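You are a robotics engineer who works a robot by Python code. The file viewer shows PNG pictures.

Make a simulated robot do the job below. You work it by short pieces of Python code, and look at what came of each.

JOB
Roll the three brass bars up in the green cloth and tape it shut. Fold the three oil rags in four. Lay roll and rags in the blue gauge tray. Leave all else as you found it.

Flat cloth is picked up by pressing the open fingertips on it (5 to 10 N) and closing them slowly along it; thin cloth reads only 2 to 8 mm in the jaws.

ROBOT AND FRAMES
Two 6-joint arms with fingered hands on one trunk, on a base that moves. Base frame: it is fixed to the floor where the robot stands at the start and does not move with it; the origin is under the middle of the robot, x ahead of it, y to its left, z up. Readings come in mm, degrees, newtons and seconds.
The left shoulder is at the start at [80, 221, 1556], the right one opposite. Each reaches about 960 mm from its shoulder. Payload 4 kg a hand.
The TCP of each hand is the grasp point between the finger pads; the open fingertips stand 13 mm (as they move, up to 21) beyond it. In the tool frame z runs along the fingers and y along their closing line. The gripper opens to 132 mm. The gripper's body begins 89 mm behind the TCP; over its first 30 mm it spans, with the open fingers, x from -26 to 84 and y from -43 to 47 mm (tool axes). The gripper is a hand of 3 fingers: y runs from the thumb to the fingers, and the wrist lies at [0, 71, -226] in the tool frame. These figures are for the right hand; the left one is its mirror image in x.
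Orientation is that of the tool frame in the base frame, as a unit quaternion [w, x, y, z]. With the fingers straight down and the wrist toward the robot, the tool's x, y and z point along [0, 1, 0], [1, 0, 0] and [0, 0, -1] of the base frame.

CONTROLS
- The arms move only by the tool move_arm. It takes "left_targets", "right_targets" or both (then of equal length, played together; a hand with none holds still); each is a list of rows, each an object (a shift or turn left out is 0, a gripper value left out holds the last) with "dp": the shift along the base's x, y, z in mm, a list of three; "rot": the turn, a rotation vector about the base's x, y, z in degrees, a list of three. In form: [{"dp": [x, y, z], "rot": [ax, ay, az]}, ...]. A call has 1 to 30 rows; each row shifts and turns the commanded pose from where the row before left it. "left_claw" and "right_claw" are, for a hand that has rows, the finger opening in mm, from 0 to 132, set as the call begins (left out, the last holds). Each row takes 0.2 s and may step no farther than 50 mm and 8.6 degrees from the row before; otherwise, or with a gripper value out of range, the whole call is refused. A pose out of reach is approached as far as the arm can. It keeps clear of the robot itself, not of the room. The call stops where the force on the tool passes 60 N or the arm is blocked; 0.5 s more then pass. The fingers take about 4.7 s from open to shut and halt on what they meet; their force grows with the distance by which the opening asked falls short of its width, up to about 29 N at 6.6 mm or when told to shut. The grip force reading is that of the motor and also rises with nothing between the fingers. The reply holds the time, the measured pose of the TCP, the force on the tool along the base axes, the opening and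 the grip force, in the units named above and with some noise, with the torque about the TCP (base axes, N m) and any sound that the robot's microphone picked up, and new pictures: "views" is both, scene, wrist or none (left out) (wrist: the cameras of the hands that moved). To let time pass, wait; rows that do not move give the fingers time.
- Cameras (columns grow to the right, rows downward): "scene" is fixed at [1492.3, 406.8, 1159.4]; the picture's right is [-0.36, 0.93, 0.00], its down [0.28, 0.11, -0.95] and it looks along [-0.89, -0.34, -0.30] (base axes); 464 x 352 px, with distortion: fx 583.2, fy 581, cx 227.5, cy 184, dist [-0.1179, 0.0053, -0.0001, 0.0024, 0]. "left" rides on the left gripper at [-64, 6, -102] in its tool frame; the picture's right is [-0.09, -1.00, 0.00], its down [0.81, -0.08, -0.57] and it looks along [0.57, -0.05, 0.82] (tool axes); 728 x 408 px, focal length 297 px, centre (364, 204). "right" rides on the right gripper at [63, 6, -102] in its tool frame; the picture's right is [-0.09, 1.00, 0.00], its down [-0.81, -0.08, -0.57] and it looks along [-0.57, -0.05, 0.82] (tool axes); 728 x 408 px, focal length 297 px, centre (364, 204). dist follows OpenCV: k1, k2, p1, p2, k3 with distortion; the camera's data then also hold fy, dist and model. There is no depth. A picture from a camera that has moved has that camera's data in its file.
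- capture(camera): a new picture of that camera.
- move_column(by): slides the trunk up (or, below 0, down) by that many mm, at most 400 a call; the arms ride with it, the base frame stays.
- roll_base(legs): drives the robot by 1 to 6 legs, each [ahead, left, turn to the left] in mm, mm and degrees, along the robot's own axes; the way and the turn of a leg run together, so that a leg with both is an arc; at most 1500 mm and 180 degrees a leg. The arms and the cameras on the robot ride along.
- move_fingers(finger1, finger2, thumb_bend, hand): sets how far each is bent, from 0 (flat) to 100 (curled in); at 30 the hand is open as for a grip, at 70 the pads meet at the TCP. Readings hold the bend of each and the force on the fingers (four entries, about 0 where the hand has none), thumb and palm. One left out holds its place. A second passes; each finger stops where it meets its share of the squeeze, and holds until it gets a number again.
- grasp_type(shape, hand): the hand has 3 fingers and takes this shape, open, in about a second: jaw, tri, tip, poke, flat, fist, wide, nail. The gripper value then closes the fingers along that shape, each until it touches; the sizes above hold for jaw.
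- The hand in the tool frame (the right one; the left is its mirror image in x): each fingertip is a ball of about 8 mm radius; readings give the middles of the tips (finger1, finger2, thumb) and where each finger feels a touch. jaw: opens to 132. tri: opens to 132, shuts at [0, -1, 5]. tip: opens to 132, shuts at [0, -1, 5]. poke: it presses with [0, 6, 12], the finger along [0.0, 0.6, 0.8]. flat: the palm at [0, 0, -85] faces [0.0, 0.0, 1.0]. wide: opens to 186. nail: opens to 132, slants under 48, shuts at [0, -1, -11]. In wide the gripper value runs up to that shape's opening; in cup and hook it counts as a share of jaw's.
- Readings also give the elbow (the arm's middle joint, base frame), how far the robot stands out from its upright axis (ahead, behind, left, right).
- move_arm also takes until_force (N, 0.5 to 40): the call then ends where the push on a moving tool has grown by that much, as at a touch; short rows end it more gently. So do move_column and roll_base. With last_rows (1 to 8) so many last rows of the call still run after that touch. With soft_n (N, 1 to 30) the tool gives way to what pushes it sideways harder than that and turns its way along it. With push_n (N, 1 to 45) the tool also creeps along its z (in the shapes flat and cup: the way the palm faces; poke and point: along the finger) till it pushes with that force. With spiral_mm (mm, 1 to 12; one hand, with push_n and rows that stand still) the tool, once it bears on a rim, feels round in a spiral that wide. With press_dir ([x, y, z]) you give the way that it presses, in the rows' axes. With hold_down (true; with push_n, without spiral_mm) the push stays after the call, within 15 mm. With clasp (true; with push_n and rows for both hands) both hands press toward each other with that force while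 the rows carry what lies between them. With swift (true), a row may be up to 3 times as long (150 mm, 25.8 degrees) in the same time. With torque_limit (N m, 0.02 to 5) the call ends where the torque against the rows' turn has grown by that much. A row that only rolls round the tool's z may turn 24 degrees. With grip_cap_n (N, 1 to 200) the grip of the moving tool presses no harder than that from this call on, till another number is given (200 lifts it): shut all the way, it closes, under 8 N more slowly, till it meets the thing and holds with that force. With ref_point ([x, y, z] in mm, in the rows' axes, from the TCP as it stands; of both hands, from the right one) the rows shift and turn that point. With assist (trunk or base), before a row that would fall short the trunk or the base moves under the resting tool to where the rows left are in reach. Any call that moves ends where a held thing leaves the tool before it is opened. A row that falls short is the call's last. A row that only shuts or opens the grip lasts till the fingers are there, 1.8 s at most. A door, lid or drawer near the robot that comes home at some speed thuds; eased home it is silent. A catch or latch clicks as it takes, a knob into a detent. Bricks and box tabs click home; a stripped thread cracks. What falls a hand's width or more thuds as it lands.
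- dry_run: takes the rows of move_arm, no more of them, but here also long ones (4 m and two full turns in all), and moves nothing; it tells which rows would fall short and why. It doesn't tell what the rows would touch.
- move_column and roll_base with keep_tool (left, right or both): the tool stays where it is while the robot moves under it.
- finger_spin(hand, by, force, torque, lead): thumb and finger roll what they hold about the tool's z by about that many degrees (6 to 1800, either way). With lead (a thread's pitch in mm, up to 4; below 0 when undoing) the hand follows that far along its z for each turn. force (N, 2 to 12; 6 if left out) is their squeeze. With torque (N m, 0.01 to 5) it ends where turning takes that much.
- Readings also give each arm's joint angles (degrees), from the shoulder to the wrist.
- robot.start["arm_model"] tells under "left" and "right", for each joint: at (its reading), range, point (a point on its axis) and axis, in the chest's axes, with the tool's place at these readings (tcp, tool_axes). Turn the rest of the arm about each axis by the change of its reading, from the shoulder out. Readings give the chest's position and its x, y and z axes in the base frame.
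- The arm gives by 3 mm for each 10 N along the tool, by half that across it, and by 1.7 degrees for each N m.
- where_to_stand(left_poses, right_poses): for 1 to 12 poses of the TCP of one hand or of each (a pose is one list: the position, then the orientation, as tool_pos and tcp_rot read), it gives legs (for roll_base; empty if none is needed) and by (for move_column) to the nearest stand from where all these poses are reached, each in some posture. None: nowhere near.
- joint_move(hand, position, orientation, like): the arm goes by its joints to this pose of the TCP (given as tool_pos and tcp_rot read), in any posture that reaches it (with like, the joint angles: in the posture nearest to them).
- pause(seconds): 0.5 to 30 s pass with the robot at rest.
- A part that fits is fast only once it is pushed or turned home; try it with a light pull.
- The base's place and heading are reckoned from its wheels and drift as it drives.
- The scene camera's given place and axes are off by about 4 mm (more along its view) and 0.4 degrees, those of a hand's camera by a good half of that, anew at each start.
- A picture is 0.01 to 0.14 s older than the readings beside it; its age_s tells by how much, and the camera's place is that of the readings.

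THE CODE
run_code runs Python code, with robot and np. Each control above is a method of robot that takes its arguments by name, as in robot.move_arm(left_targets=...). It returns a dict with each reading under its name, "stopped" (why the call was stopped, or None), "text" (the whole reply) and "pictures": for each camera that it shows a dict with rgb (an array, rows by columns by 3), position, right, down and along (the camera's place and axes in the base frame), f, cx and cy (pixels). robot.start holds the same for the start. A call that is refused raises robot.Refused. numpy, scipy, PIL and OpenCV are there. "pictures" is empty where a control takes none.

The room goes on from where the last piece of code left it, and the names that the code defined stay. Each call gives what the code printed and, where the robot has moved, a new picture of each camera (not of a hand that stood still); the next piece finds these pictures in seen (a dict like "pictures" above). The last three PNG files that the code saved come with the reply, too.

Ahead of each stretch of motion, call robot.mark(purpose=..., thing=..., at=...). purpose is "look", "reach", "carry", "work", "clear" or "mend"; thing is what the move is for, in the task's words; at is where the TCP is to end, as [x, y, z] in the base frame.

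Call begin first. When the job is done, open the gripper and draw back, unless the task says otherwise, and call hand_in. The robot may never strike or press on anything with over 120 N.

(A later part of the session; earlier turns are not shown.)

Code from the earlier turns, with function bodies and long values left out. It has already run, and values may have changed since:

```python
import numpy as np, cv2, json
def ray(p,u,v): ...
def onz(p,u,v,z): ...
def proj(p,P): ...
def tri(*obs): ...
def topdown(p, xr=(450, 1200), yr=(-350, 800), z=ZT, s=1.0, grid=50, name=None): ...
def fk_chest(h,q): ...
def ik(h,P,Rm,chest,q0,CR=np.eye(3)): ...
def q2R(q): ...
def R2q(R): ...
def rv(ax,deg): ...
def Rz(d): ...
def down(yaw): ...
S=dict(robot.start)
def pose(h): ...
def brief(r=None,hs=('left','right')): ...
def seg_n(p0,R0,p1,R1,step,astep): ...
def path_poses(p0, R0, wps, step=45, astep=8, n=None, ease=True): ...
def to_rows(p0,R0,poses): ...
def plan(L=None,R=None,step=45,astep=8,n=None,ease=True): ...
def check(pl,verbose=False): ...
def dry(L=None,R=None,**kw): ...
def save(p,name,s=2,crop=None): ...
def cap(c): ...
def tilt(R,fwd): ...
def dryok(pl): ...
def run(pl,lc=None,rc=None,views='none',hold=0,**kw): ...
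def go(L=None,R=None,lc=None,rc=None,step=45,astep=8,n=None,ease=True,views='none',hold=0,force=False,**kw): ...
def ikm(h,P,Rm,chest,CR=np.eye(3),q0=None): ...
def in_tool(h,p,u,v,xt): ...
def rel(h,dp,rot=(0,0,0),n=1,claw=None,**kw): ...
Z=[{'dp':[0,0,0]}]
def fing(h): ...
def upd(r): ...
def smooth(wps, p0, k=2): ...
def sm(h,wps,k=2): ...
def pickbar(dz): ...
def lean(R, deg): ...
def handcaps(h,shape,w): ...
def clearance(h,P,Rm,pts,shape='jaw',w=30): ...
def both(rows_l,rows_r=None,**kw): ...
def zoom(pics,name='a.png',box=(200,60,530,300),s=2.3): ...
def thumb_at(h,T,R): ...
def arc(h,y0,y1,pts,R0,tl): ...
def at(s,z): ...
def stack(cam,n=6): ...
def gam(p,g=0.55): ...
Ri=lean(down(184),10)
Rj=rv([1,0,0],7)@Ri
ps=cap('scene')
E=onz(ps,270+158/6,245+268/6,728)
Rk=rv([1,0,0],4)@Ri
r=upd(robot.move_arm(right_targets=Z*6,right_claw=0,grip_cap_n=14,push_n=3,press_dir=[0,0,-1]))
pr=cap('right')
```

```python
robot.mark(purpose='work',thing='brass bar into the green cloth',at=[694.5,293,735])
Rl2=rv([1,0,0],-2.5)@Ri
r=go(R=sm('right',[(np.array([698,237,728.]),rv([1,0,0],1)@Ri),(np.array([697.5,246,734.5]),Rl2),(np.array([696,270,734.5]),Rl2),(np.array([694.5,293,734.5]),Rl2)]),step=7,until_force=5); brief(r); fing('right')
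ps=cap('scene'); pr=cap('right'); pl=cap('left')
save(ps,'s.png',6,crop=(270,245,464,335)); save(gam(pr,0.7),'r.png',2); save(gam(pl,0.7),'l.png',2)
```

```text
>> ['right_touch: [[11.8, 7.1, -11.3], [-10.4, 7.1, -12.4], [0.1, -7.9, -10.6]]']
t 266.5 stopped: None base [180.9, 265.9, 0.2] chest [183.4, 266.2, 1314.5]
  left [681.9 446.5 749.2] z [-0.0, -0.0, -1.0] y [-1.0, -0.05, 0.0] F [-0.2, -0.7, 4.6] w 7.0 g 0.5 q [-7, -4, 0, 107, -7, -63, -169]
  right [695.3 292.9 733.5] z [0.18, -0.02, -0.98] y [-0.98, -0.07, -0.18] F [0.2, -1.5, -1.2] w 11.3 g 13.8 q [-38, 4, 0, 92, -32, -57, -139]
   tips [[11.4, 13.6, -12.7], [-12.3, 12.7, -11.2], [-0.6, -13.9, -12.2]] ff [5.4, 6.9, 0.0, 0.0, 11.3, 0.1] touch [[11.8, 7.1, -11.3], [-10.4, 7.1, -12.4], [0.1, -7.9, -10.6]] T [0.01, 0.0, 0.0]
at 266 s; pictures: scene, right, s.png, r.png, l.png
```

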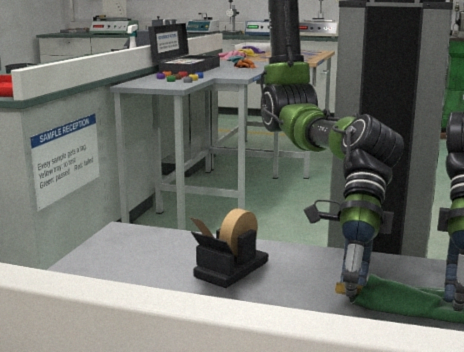

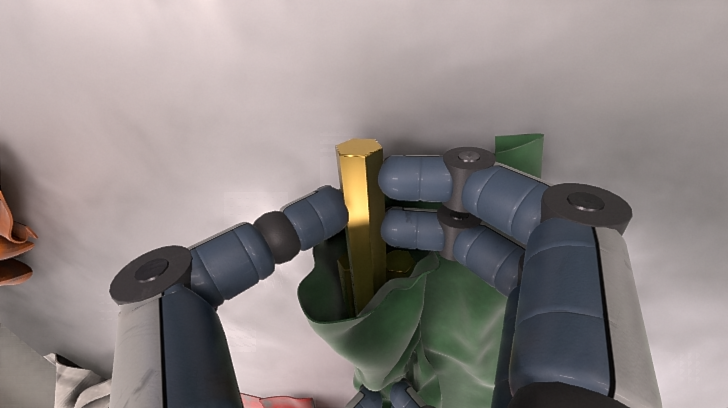

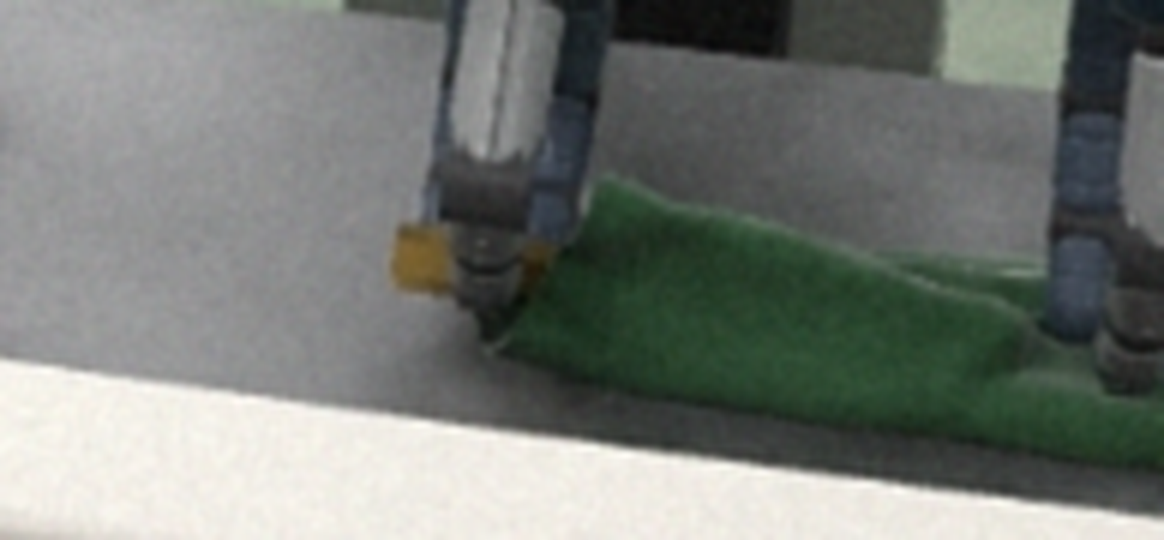

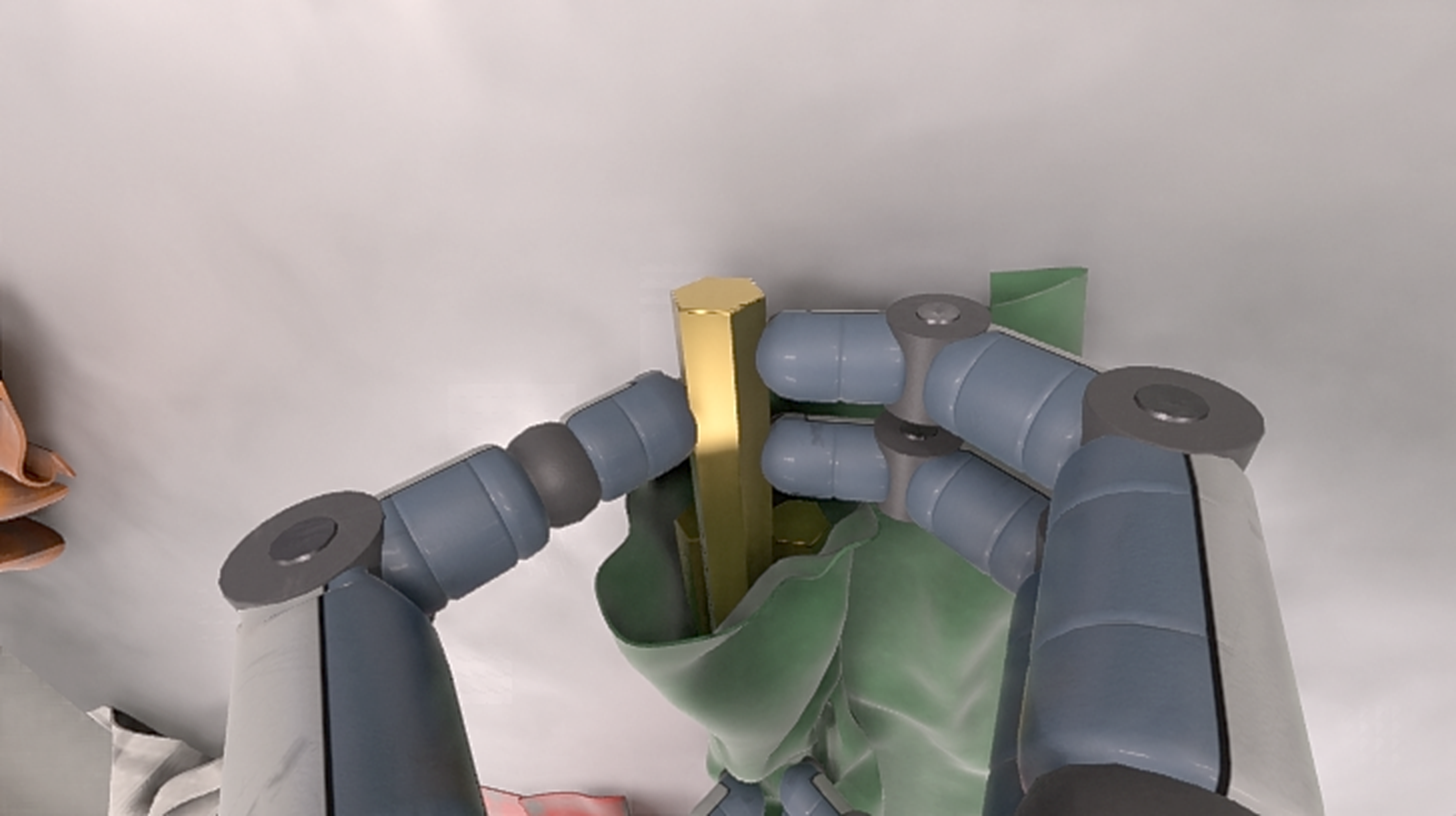

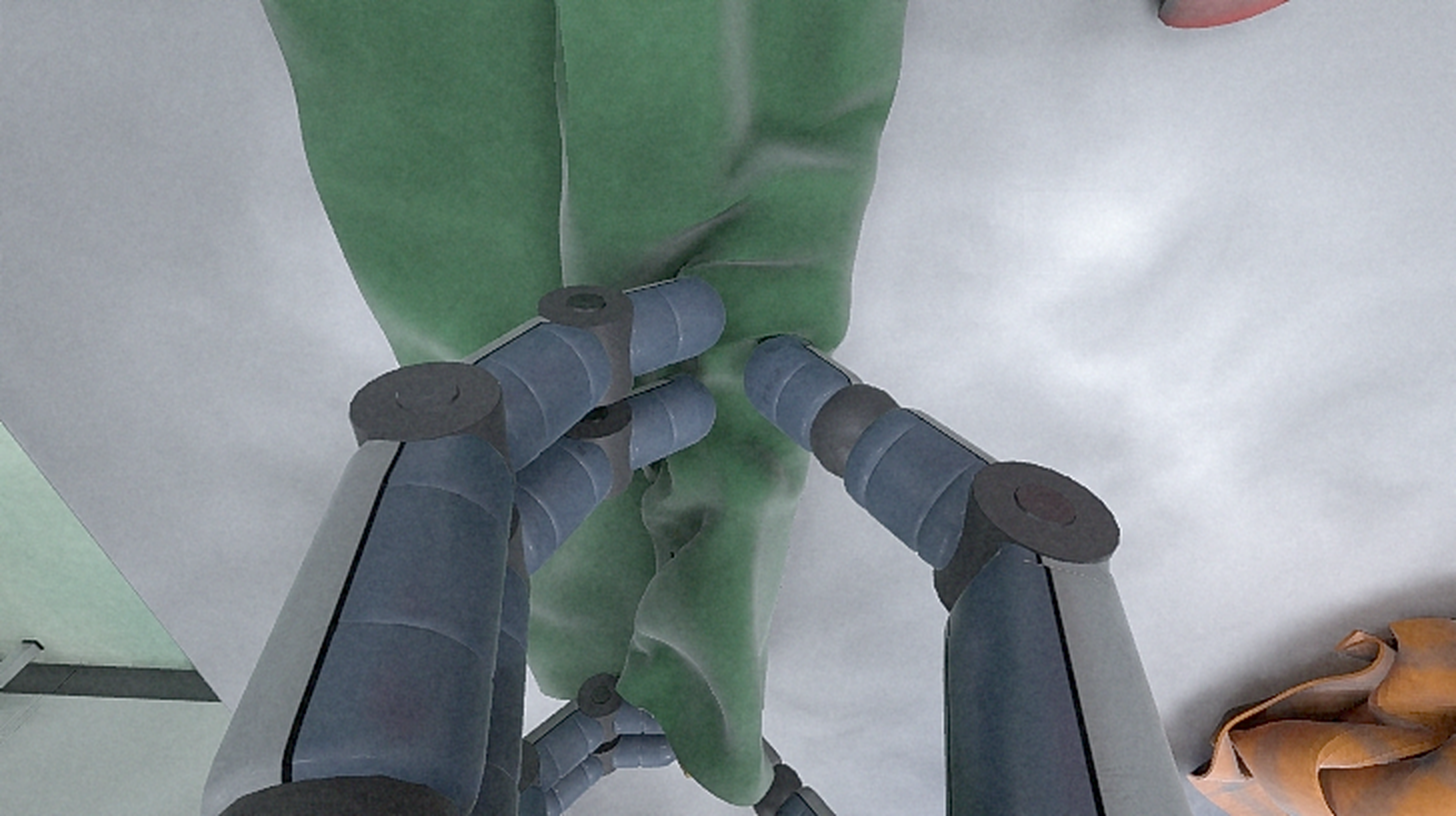

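```python
robot.mark(purpose='work',thing='green cloth top layer',at=[682,447,766])
r=upd(robot.move_arm(left_targets=Z*5,left_claw=0,push_n=5,press_dir=[0,0,-1])); brief(r,['left']); fing('left')
if S['left_grasp_force']>15:
    r=rel('left',[0,0,17],n=4); brief(r); fing('left')
ps=cap('scene'); pr=cap('right'); pl=cap('left')
save(ps,'s.png',6,crop=(270,245,464,335)); save(gam(pl,0.7),'l.png',2)
```

```text
t 268.6 stopped: None base [180.8, 265.9, 0.2] chest [183.4, 266.4, 1314.4]
  left [682.3 447.  745.9] z [-0.0, -0.0, -1.0] y [-1.0, -0.05, 0.0] F [-0.3, 0.7, 4.4] w 2.9 g 28.7 q [-7, -4, 0, 106, -7, -63, -169]
   tips [[-12.1, 0.8, 1.3], [11.8, 1.2, 1.3], [0.4, 0.0, -2.3]] ff [0.0, 0.0, 0.0, 0.0, 0.0, 0.1] touch None T [-0.1, 0.02, -0.02]
  >> ['right_touch: [[11.7, 8.5, -10.8], [-11.1, 6.7, -10.7], [0.3, -8.2, -10.8]]']
t 269.8 stopped: stopped in row 4 (left hand): the held thing left the tool; the commanded pose is now the measured one base [180.9, 265.9, 0.2] chest [184.0, 266.6, 1314.3]
  left [681.9 447.1 760.4] z [-0.0, -0.0, -1.0] y [-1.0, -0.05, 0.0] F [-0.2, 0.5, -0.3] w 0.0 g 13.8 q [-7, -4, 0, 109, -7, -65, -169]
  right [695.2 293.3 733.4] z [0.18, -0.03, -0.98] y [-0.98, -0.07, -0.18] F [0.5, -0.7, -1.5] w 11.3 g 14.3 q [-38, 4, 0, 93, -32, -57, -139]
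   tips [[-12.6, 4.5, 4.8], [12.1, 4.6, 4.3], [0.0, -4.0, 1.3]] ff [0.1, 0.0, 0.1, 0.1, 0.1, 0.0] touch None T [-0.07, -0.03, -0.03]
at 270 s; pictures: scene, left, s.png, l.png
```

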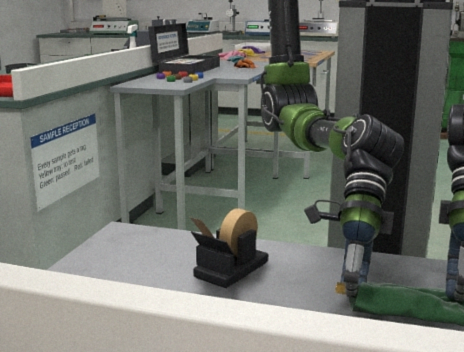

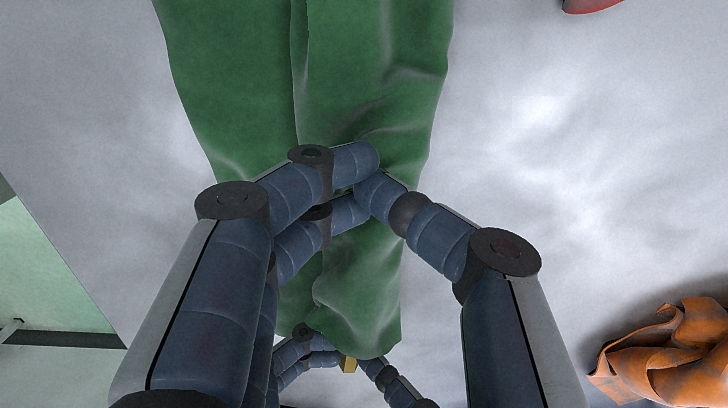

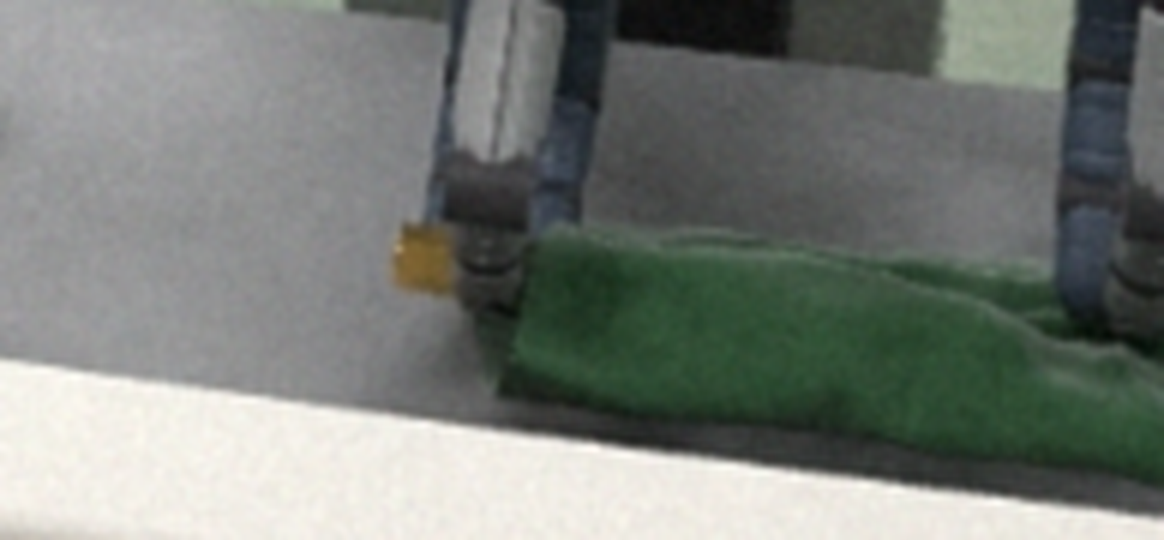

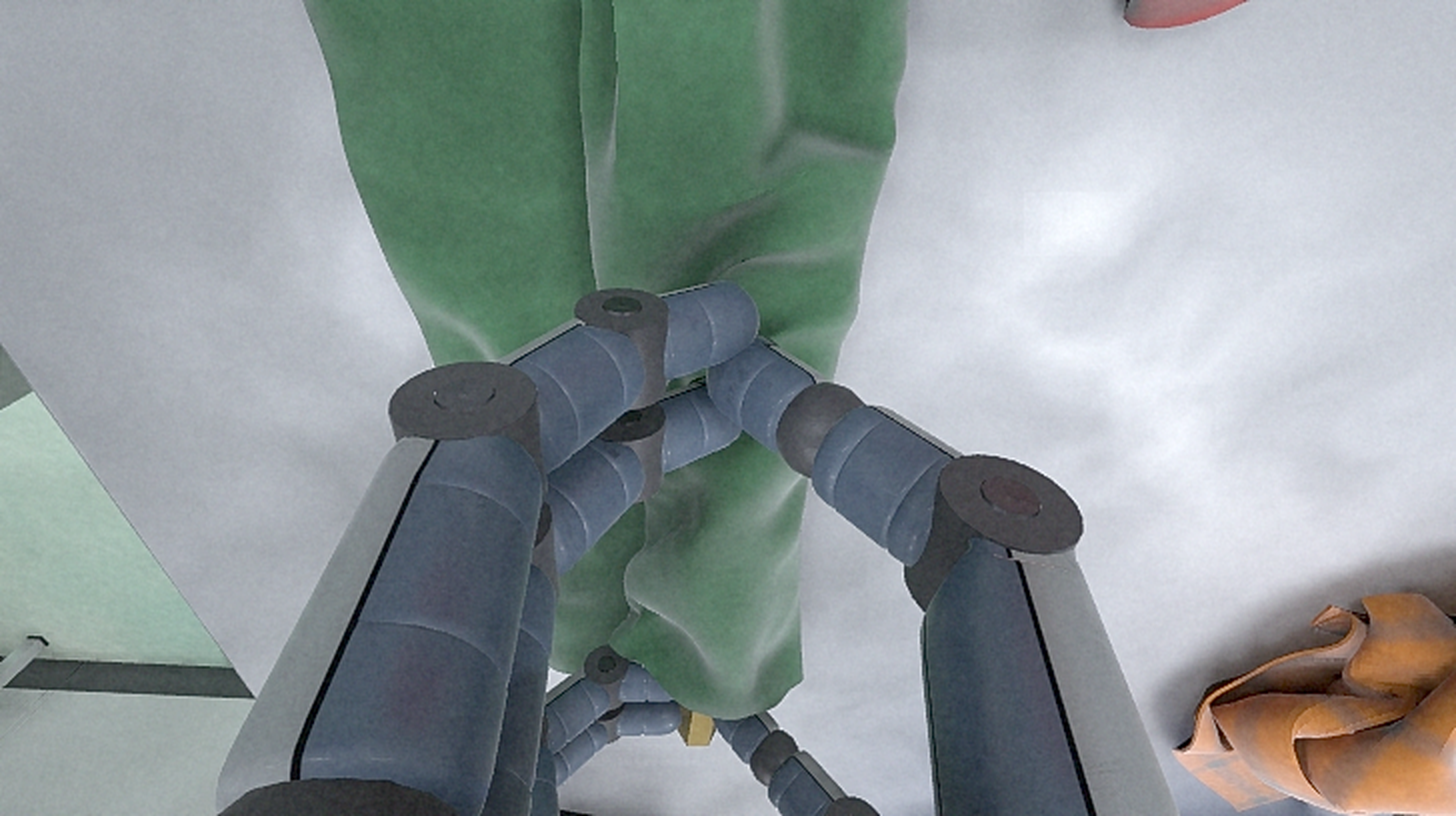

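```python
Rpk=rv([1,0,0],28)@down(94)
print(Rpk.round(2), (Rpk@np.array([0,.6,.8])).round(2))
robot.mark(purpose='clear',thing='brass bar',at=[697,270,770])
r=rel('right',[0,0,0],n=1,claw=26); 
pR,RR=pose('right'); pL,RL=pose('left')
ps=cap('scene'); save(ps,'s.png',6,crop=(270,245,464,335))
Lw=sm('left',[(pL+[0,3,18],RL),(np.array([650,480,785.]),down(-172)),(np.array([625,495,785.]),down(-170))])
Rw=sm('right',[(pR+[0,-5,24],RR),(np.array([698,262,775.]),rv([1,0,0],10)@down(150)),(np.array([698,245,765.]),Rpk)])
pl_=plan(Lw,Rw,45,8,None,True); print(dryok(pl_)); check(pl_)
```

```text
[[-1.  -0.1  0. ]
 [-0.1  0.9  0.5]
 [-0.   0.5 -0.9]] [-0.   0.9 -0.4]
  >> ['left_mean force: [-0.1, 0.23, -0.44]', 'right_mean force: [0.56, -0.33, -0.46]']
True
at 271 s; pictures: scene, right, s.png
```

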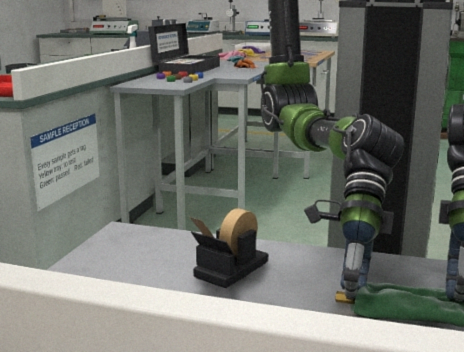

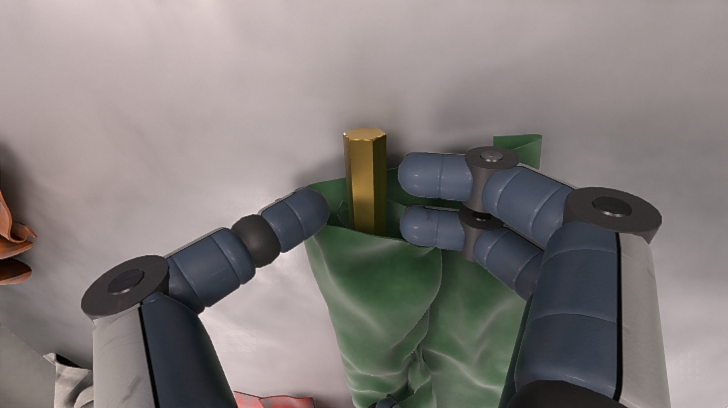

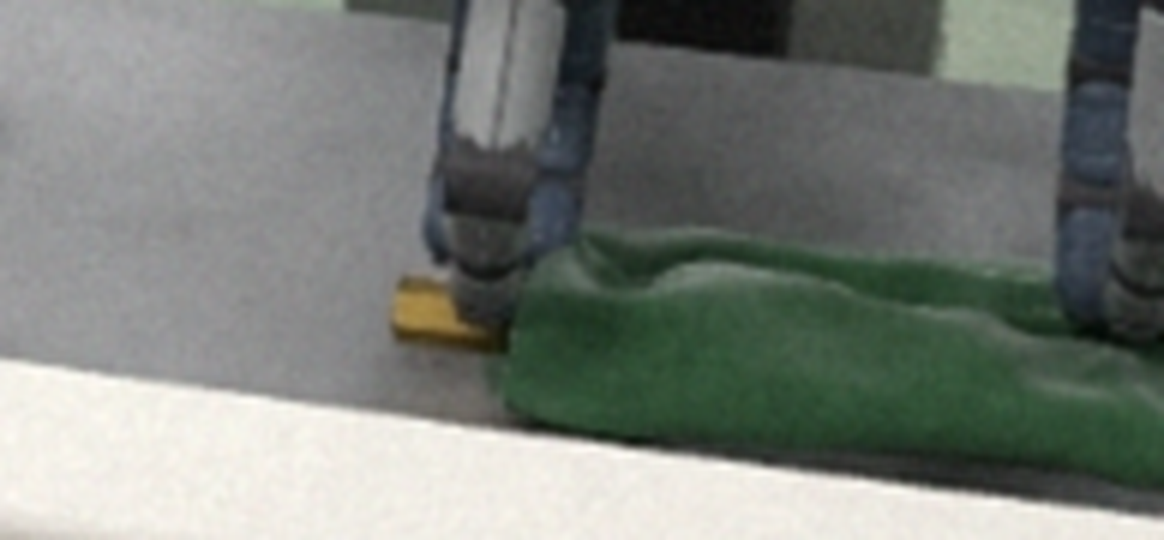

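```python
pr=cap('right'); print('end',tri((ps,270+395/6,245+310/6),(pr,365,134)))
robot.mark(purpose='reach',thing='brass bar',at=[698,245,765])
Lw=sm('left',[(pL+[0,2,18],RL),(np.array([655,455,785.]),down(-174)),(np.array([628,460,780.]),down(-172))])
r=go(L=Lw,R=Rw,lc=14); 
r=upd(robot.grasp_type(shape='poke',hand='right')); brief(r); fing('right')
ps=cap('scene'); pr=cap('right'); pl=cap('left')
save(ps,'s.png',6,crop=(270,245,464,335)); topdown(gam(pl,0.7),xr=(560,760),yr=(240,560),z=732,s=3.5,grid=20,name='a.png'); save(gam(pr,0.7),'r.png',2)
```

```text
end (array([695.1, 275.8, 726.6]), [1.7, 1.7])
t 276.1 stopped: None base [180.8, 265.9, 0.2] chest [183.8, 266.4, 1314.4]
  left [628.2 459.9 779.8] z [0.0, -0.01, -1.0] y [-0.99, -0.14, 0.0] F [0.1, 0.0, -0.2] w 12.8 g 0.1 q [-7, -12, 0, 120, -10, -69, -165]
  right [698.3 244.4 765. ] z [0.0, 0.47, -0.88] y [-0.07, 0.88, 0.47] F [-1.4, 0.7, 0.7] w 0.0 g 0.1 q [-20, 12, 0, 91, -13, -105, -76]
   tips [[11.9, 11.8, -20.9], [-12.1, 13.0, -20.9], [0.1, 24.4, -13.5]] ff [0.0, 0.0, 0.0, 0.0, 0.0, 0.0] touch None T [-0.14, -0.28, -0.15]
at 276 s; pictures: scene, right, left, s.png, a.png, r.png
```

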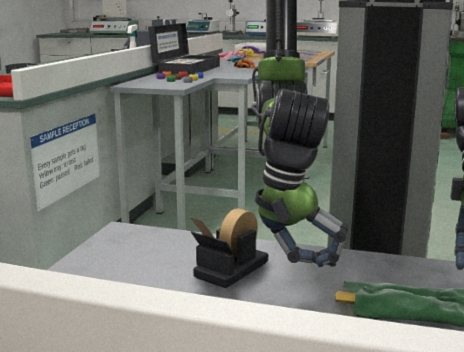

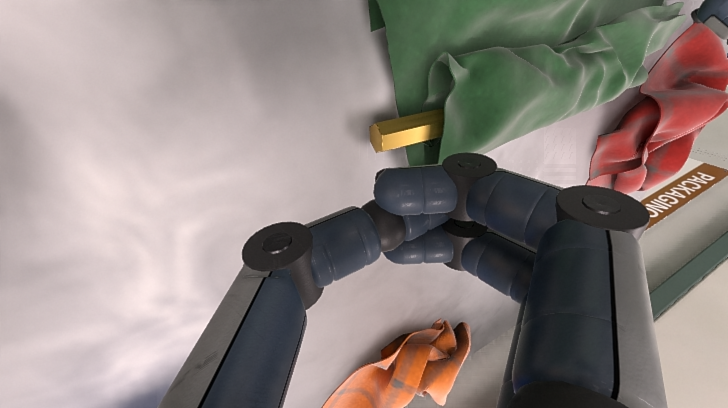

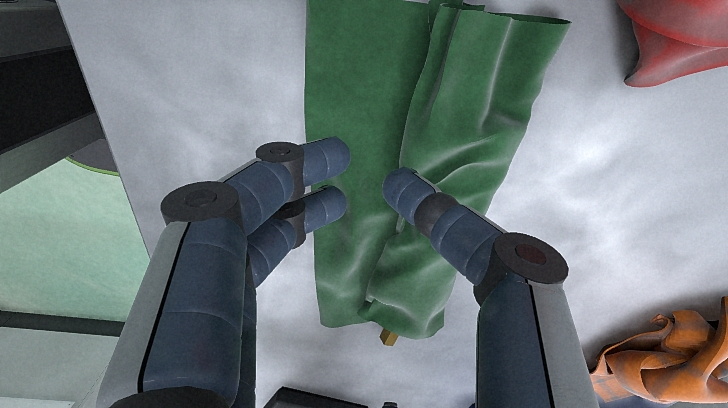

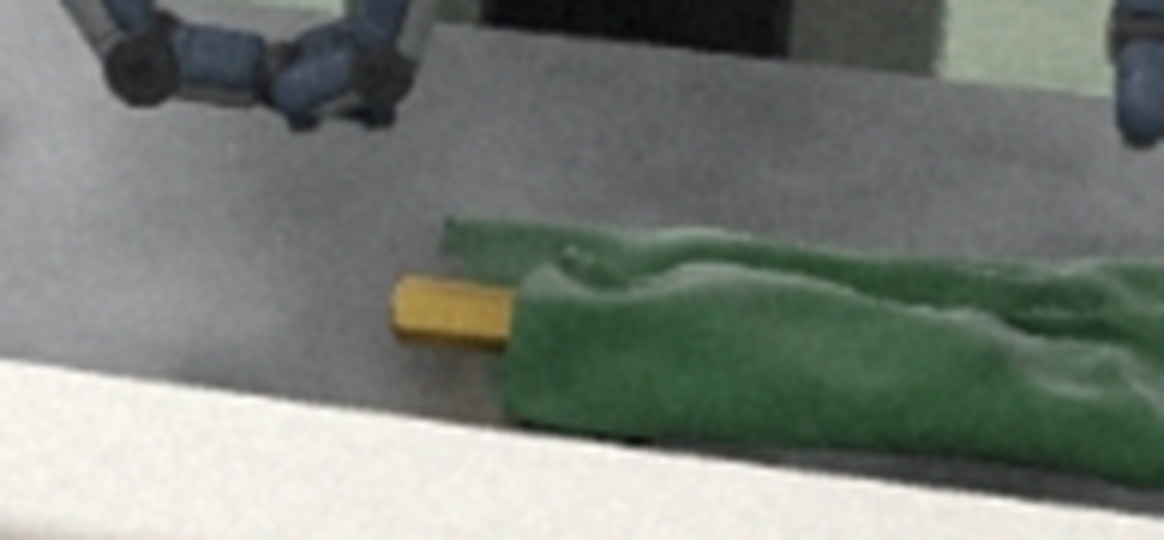

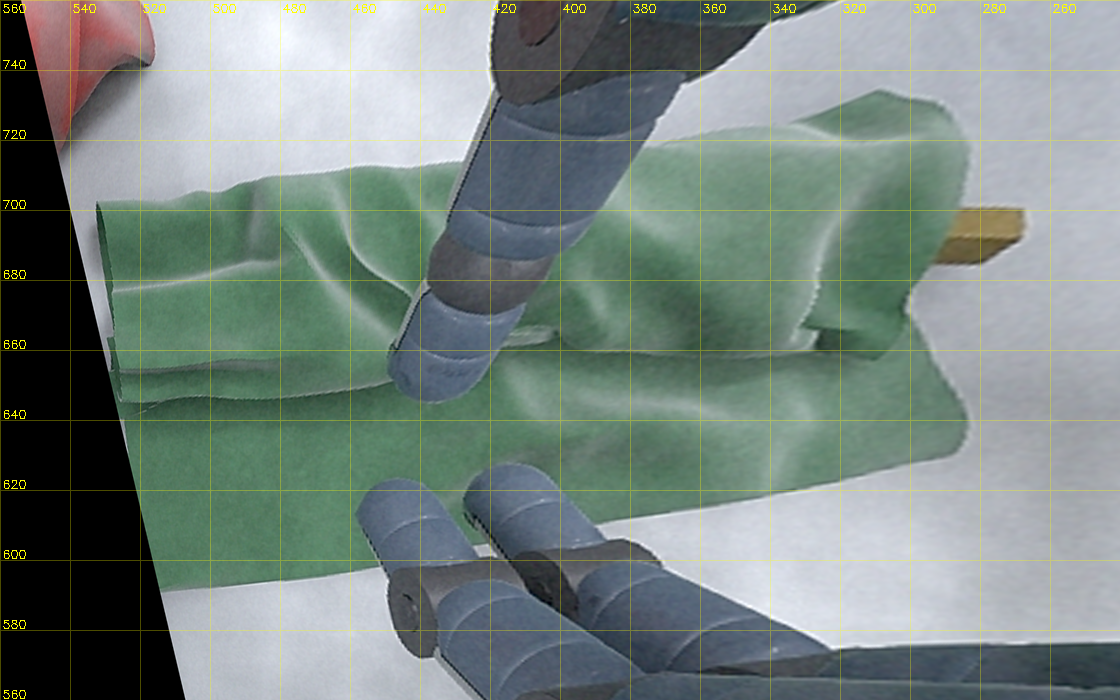

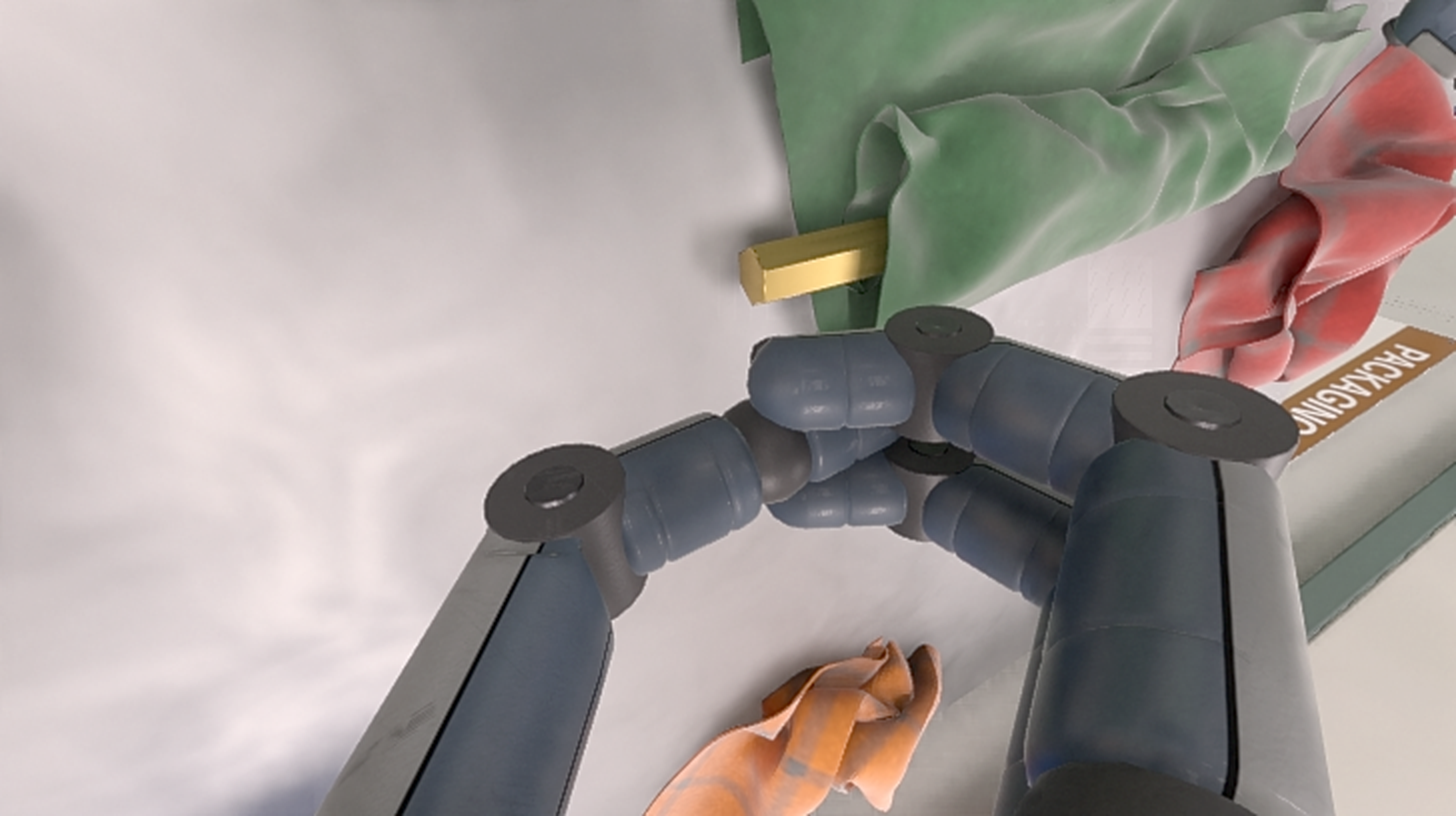

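```python
print(S['right_bend'],S['right_shape'])
robot.mark(purpose='reach',thing='brass bar',at=[696,262,738])
r=upd(robot.move_fingers(finger1=30,finger2=30,thumb_bend=68,hand='right')); print(r['right_bend']); fing('right')
ps=cap('scene'); save(ps,'s.png',5,crop=(240,200,464,335))
```

```text
[75.0, 75.0, 78.0] poke
[74.0, 74.0, 79.0]
   tips [[11.9, 11.2, -15.8], [-12.4, 12.1, -15.8], [0.3, 21.3, -11.0]] ff [0.0, 0.1, 0.1, 0.0, 0.0, 0.1] touch None T [-0.09, -0.27, -0.15]
at 278 s; pictures: scene, s.png
```

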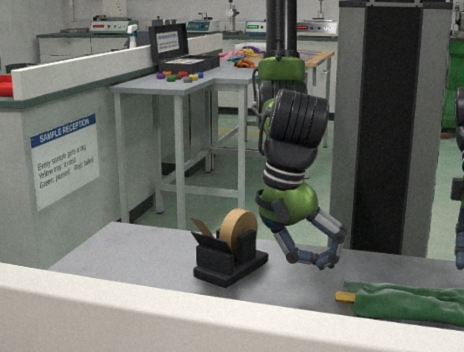

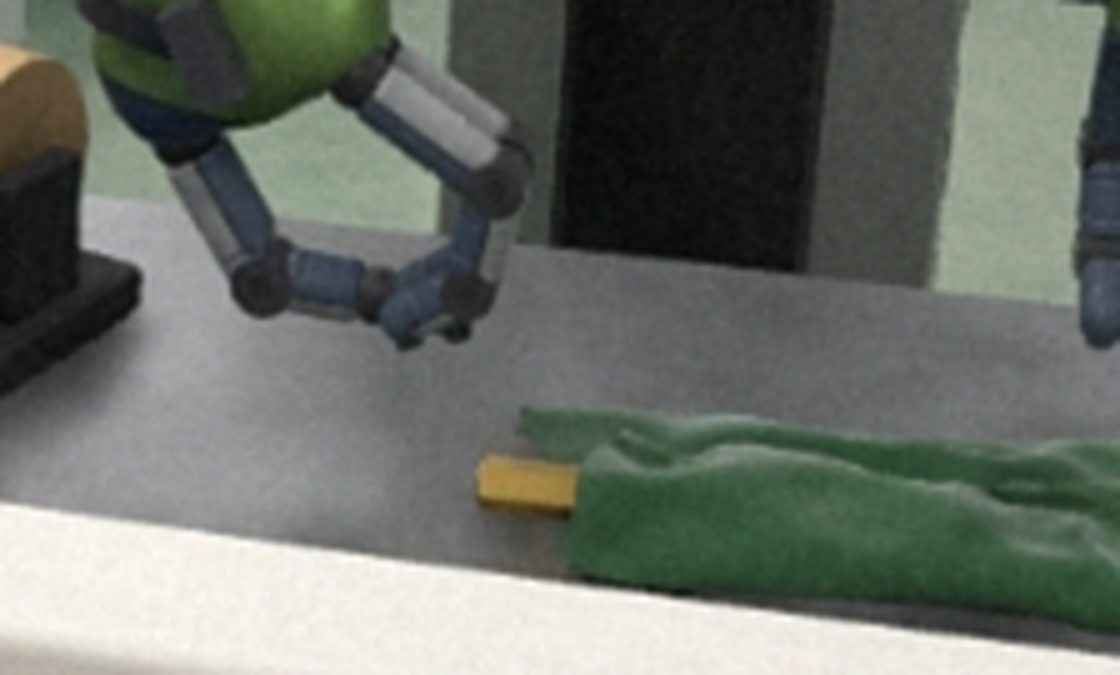

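```python
print(r['text'])
pr=cap('right'); save(gam(pr,0.7),'r.png',5,crop=(300,130,520,300))
```

```text
clock: 277.5
left_tool_pos: [628.2, 459.9, 779.8]
left_tcp_rot: [0.002, 0.754, -0.657, 0.002]
left_ft_force: [0.3, 0.1, -0.2]
left_mean force: [0.16, 0.05, -0.2]
left_torque: [-0.02, 0.05, -0.01]
left_gripper_width: 12.8
left_grasp_force: 0.0
left_shape: jaw
left_bend: [65.0, 65.0, 66.0]
left_finger forces: [0.0, 0.1, 0.1, 0.1, 0.1, 0.1]
left_fingertips: [[-12.6, 14.9, 6.2], [12.0, 15.1, 5.9], [0.8, -16.0, 3.8]]
left_joint angles: [-6.8, -12.0, 0.0, 119.5, -9.9, -68.6, -164.7]
left_elbow: [221.0, 492.0, 940.0]
right_tool_pos: [698.3, 244.4, 765.0]
right_tcp_rot: [0.009, -0.034, 0.97, 0.241]
right_ft_force: [-1.5, 0.4, 0.7]
right_mean force: [-1.55, 0.56, 0.79]
right_torque: [-0.09, -0.27, -0.15]
right_gripper_width: 0.7
right_grasp_force: 0.0
right_shape: fingers
right_bend: [74.0, 74.0, 79.0]
right_finger forces: [0.0, 0.1, 0.1, 0.0, 0.0, 0.1]
right_fingertips: [[11.9, 11.2, -15.8], [-12.4, 12.1, -15.8], [0.3, 21.3, -11.0]]
right_joint angles: [-20.0, 12.1, 0.0, 91.3, -12.7, -104.6, -76.5]
right_elbow: [370.0, 85.0, 956.0]
trunk travel left (down, up): [-567.0, 273.0]
robot x, y, heading: [180.8, 265.9, 0.2]
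stands out: [560.0, 290.0, 300.0, 310.0]
chest position: [183.8, 266.4, 1314.4]
chest axes: [[1.0, -0.0012, -0.0018], [0.0012, 1.0, -0.0003], [0.0018, 0.0003, 1.0]]
at 278 s; pictures: r.png
```

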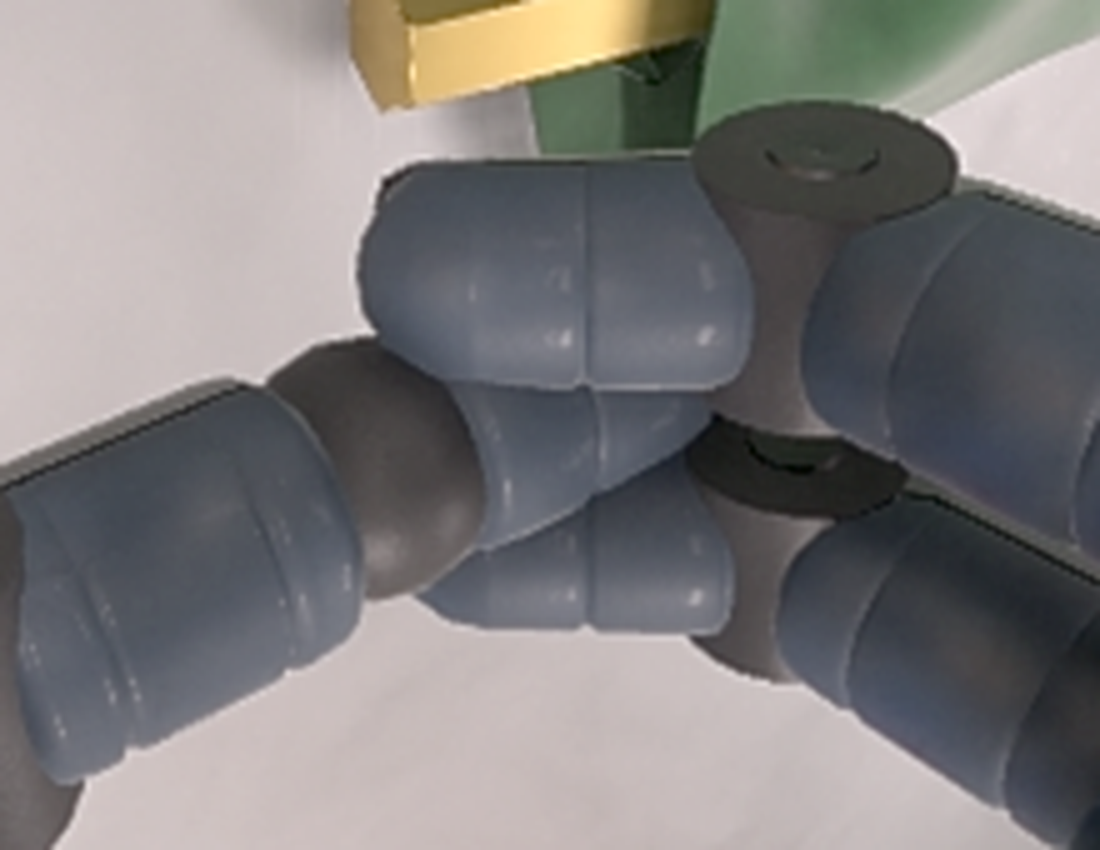

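```python
robot.mark(purpose='mend',thing='right hand fingers',at=[698,244,765])
r=upd(robot.move_fingers(thumb_bend=55,hand='right')); print(r['right_bend'],r['right_grasp_force']); fing('right')
```

```text
[74.0, 74.0, 79.0] 0.0
   tips [[11.9, 11.2, -15.8], [-12.4, 12.1, -15.8], [0.3, 21.3, -11.0]] ff [0.0, 0.1, 0.0, 0.0, 0.0, 0.0] touch None T [-0.15, -0.29, -0.15]
at 278 s; pictures: scene
```

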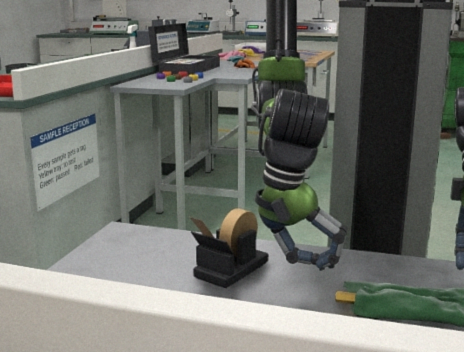

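```python
r=upd(robot.move_fingers(finger1=88,finger2=88,hand='right')); print(r['right_bend'],r['right_grasp_force']); fing('right')
```

```text
[80.0, 80.0, 82.0] 0.1
   tips [[12.3, -4.4, -12.5], [-12.2, -5.0, -12.5], [-0.3, 6.7, -5.2]] ff [0.0, 0.0, 0.1, 0.0, 0.0, 0.0] touch None T [-0.14, -0.28, -0.15]
at 280 s; pictures: scene
```

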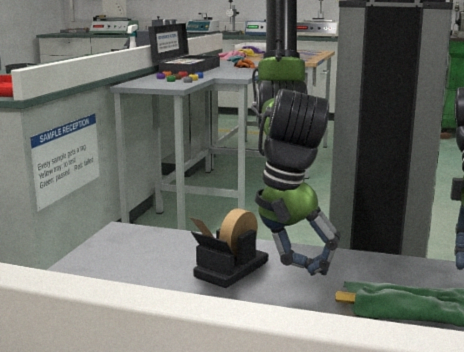

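```python
r=rel('right',[0,0,25],n=2,grip_cap_n=200); fing('right')
r=upd(robot.grasp_type(shape='jaw',hand='right')); print(r['right_bend'],r['right_grasp_force'],r['right_gripper_width'],r['stopped']); fing('right')
```

```text
tips [[12.2, -14.2, -14.4], [-12.5, -13.4, -13.9], [0.5, -2.3, -5.9]] ff [0.0, 0.1, 0.0, 0.1, 0.0, 0.0] touch None T [-0.06, -0.21, -0.16]
[36.0, 37.0, 16.0] 0.0 129.2 None
   tips [[12.7, 63.0, 8.2], [-11.8, 63.2, 7.3], [0.5, -69.7, 6.6]] ff [0.1, 0.0, 0.0, 0.0, 0.0, 0.1] touch None T [-0.03, -0.22, -0.16]
at 282 s; pictures: scene, right
```

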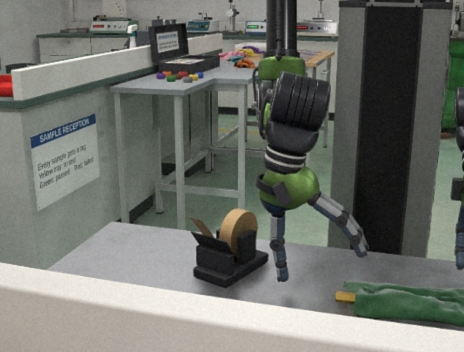

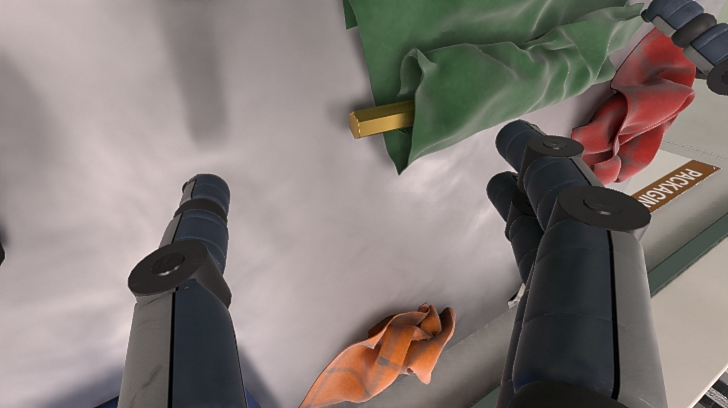

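```python
robot.mark(purpose='reach',thing='brass bar',at=[696,262,740])
r=upd(robot.move_fingers(thumb_bend=68,hand='right')); print(r['right_bend']); fing('right')
pr2=cap('right'); ps=cap('scene'); save(ps,'s.png',5,crop=(240,200,464,335))
print('end',tri((ps,270+397/6,245+310/6),(pr2,353,125),(pl,388,339)))
```

```text
[30.0, 30.0, 68.0]
   tips [[12.3, 73.8, 5.9], [-12.1, 73.9, 4.5], [0.3, -13.5, 5.1]] ff [0.0, 0.1, 0.0, 0.1, 0.0, 0.1] touch None T [-0.05, -0.21, -0.16]
end (array([695.6, 274.2, 728. ]), [3.8, 3.1, 1.8])
at 283 s; pictures: scene, right, s.png
```

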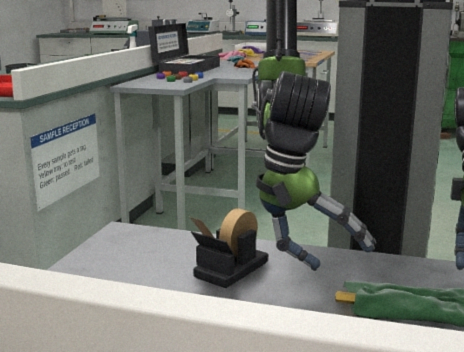

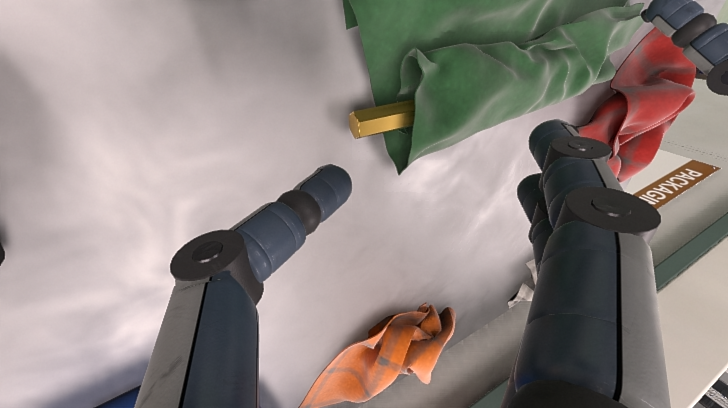

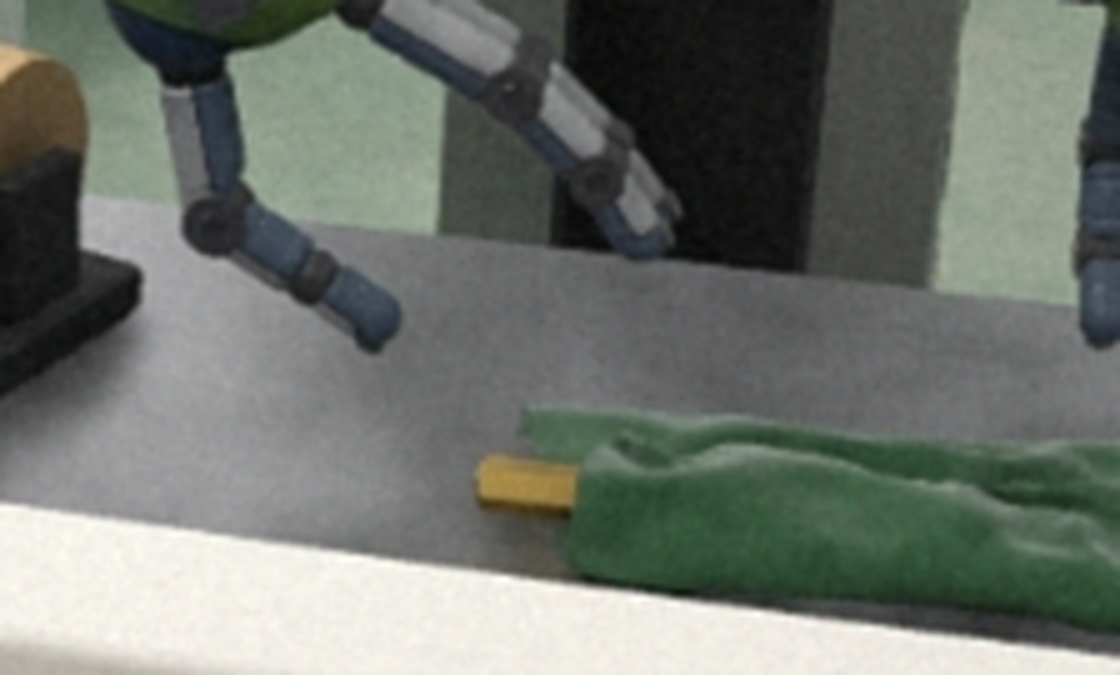

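```python
pR,RR=pose('right')
T0=thumb_at('right',[696,262,732],Rpk)
robot.mark(purpose='reach',thing='brass bar',at=T0[0].round().tolist())
r=go(L=[(np.array([626,458,741.]),down(-172))],R=sm('right',[thumb_at('right',[697,250,745],Rpk),T0]),step=14); brief(r)
r=upd(robot.move_arm(left_targets=[{'dp':[0,0,-2]}]*2+Z*3,push_n=8,hold_down=True)); brief(r,['left'])
robot.mark(purpose='work',thing='brass bar into the green cloth',at=thumb_at('right',[693,300,733],Rpk)[0].round().tolist())
r=go(R=[thumb_at('right',[694.8,282,732.5],Rpk),thumb_at('right',[693.5,300,733.5],Rpk)],step=6,until_force=7,ease=False); brief(r); fing('right')
ps=cap('scene'); pr=cap('right'); pl=cap('left')
save(ps,'s.png',6,crop=(270,245,464,335)); save(gam(pr,0.7),'r.png',2)
```

```text
t 284.7 stopped: None base [180.8, 265.9, 0.2] chest [183.8, 266.5, 1314.4]
  left [626.2 457.8 740.9] z [-0.0, 0.0, -1.0] y [-0.99, -0.14, 0.0] F [-0.2, 0.2, 0.5] w 12.8 g 0.1 q [-8, -13, 0, 114, -11, -62, -163]
  right [695.8 271.6 743.2] z [-0.0, 0.47, -0.88] y [-0.07, 0.88, 0.47] F [-1.1, 0.0, 0.4] w 72.4 g 0.5 q [-23, 13, 0, 86, -12, -101, -73]
t 286.1 stopped: None base [180.8, 265.9, 0.2] chest [183.0, 266.0, 1314.3]
  left [626.1 457.8 734.5] z [-0.0, 0.0, -1.0] y [-0.99, -0.14, 0.0] F [-0.8, -0.3, 8.4] w 14.2 g 0.0 q [-8, -13, 0, 113, -11, -61, -163]
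  >> ['left_still pressing with: 8', 'right_touch: [-, -, [-0.3, -3.0, 10.9]]']
t 288.3 stopped: None base [180.9, 265.9, 0.2] chest [183.1, 266.3, 1314.4]
  left [626.6 457.7 734.9] z [-0.0, 0.0, -1.0] y [-0.99, -0.14, -0.0] F [0.4, 1.1, 8.4] w 13.7 g 0.2 q [-8, -13, 0, 113, -12, -61, -162]
  right [692.9 309.8 743.7] z [-0.0, 0.47, -0.88] y [-0.07, 0.88, 0.47] F [-0.9, -0.2, 0.4] w 70.6 g 0.3 q [-28, 15, 0, 83, -12, -102, -68]
   tips [[12.3, 73.8, 5.9], [-12.1, 73.9, 4.5], [0.7, -11.2, 6.5]] ff [0.0, 0.1, 0.0, 0.0, 0.6, 0.1] touch [None, None, [-0.3, -3.0, 10.9]] T [-0.12, -0.22, -0.15]
at 289 s; pictures: scene, right, left, s.png, r.png
```

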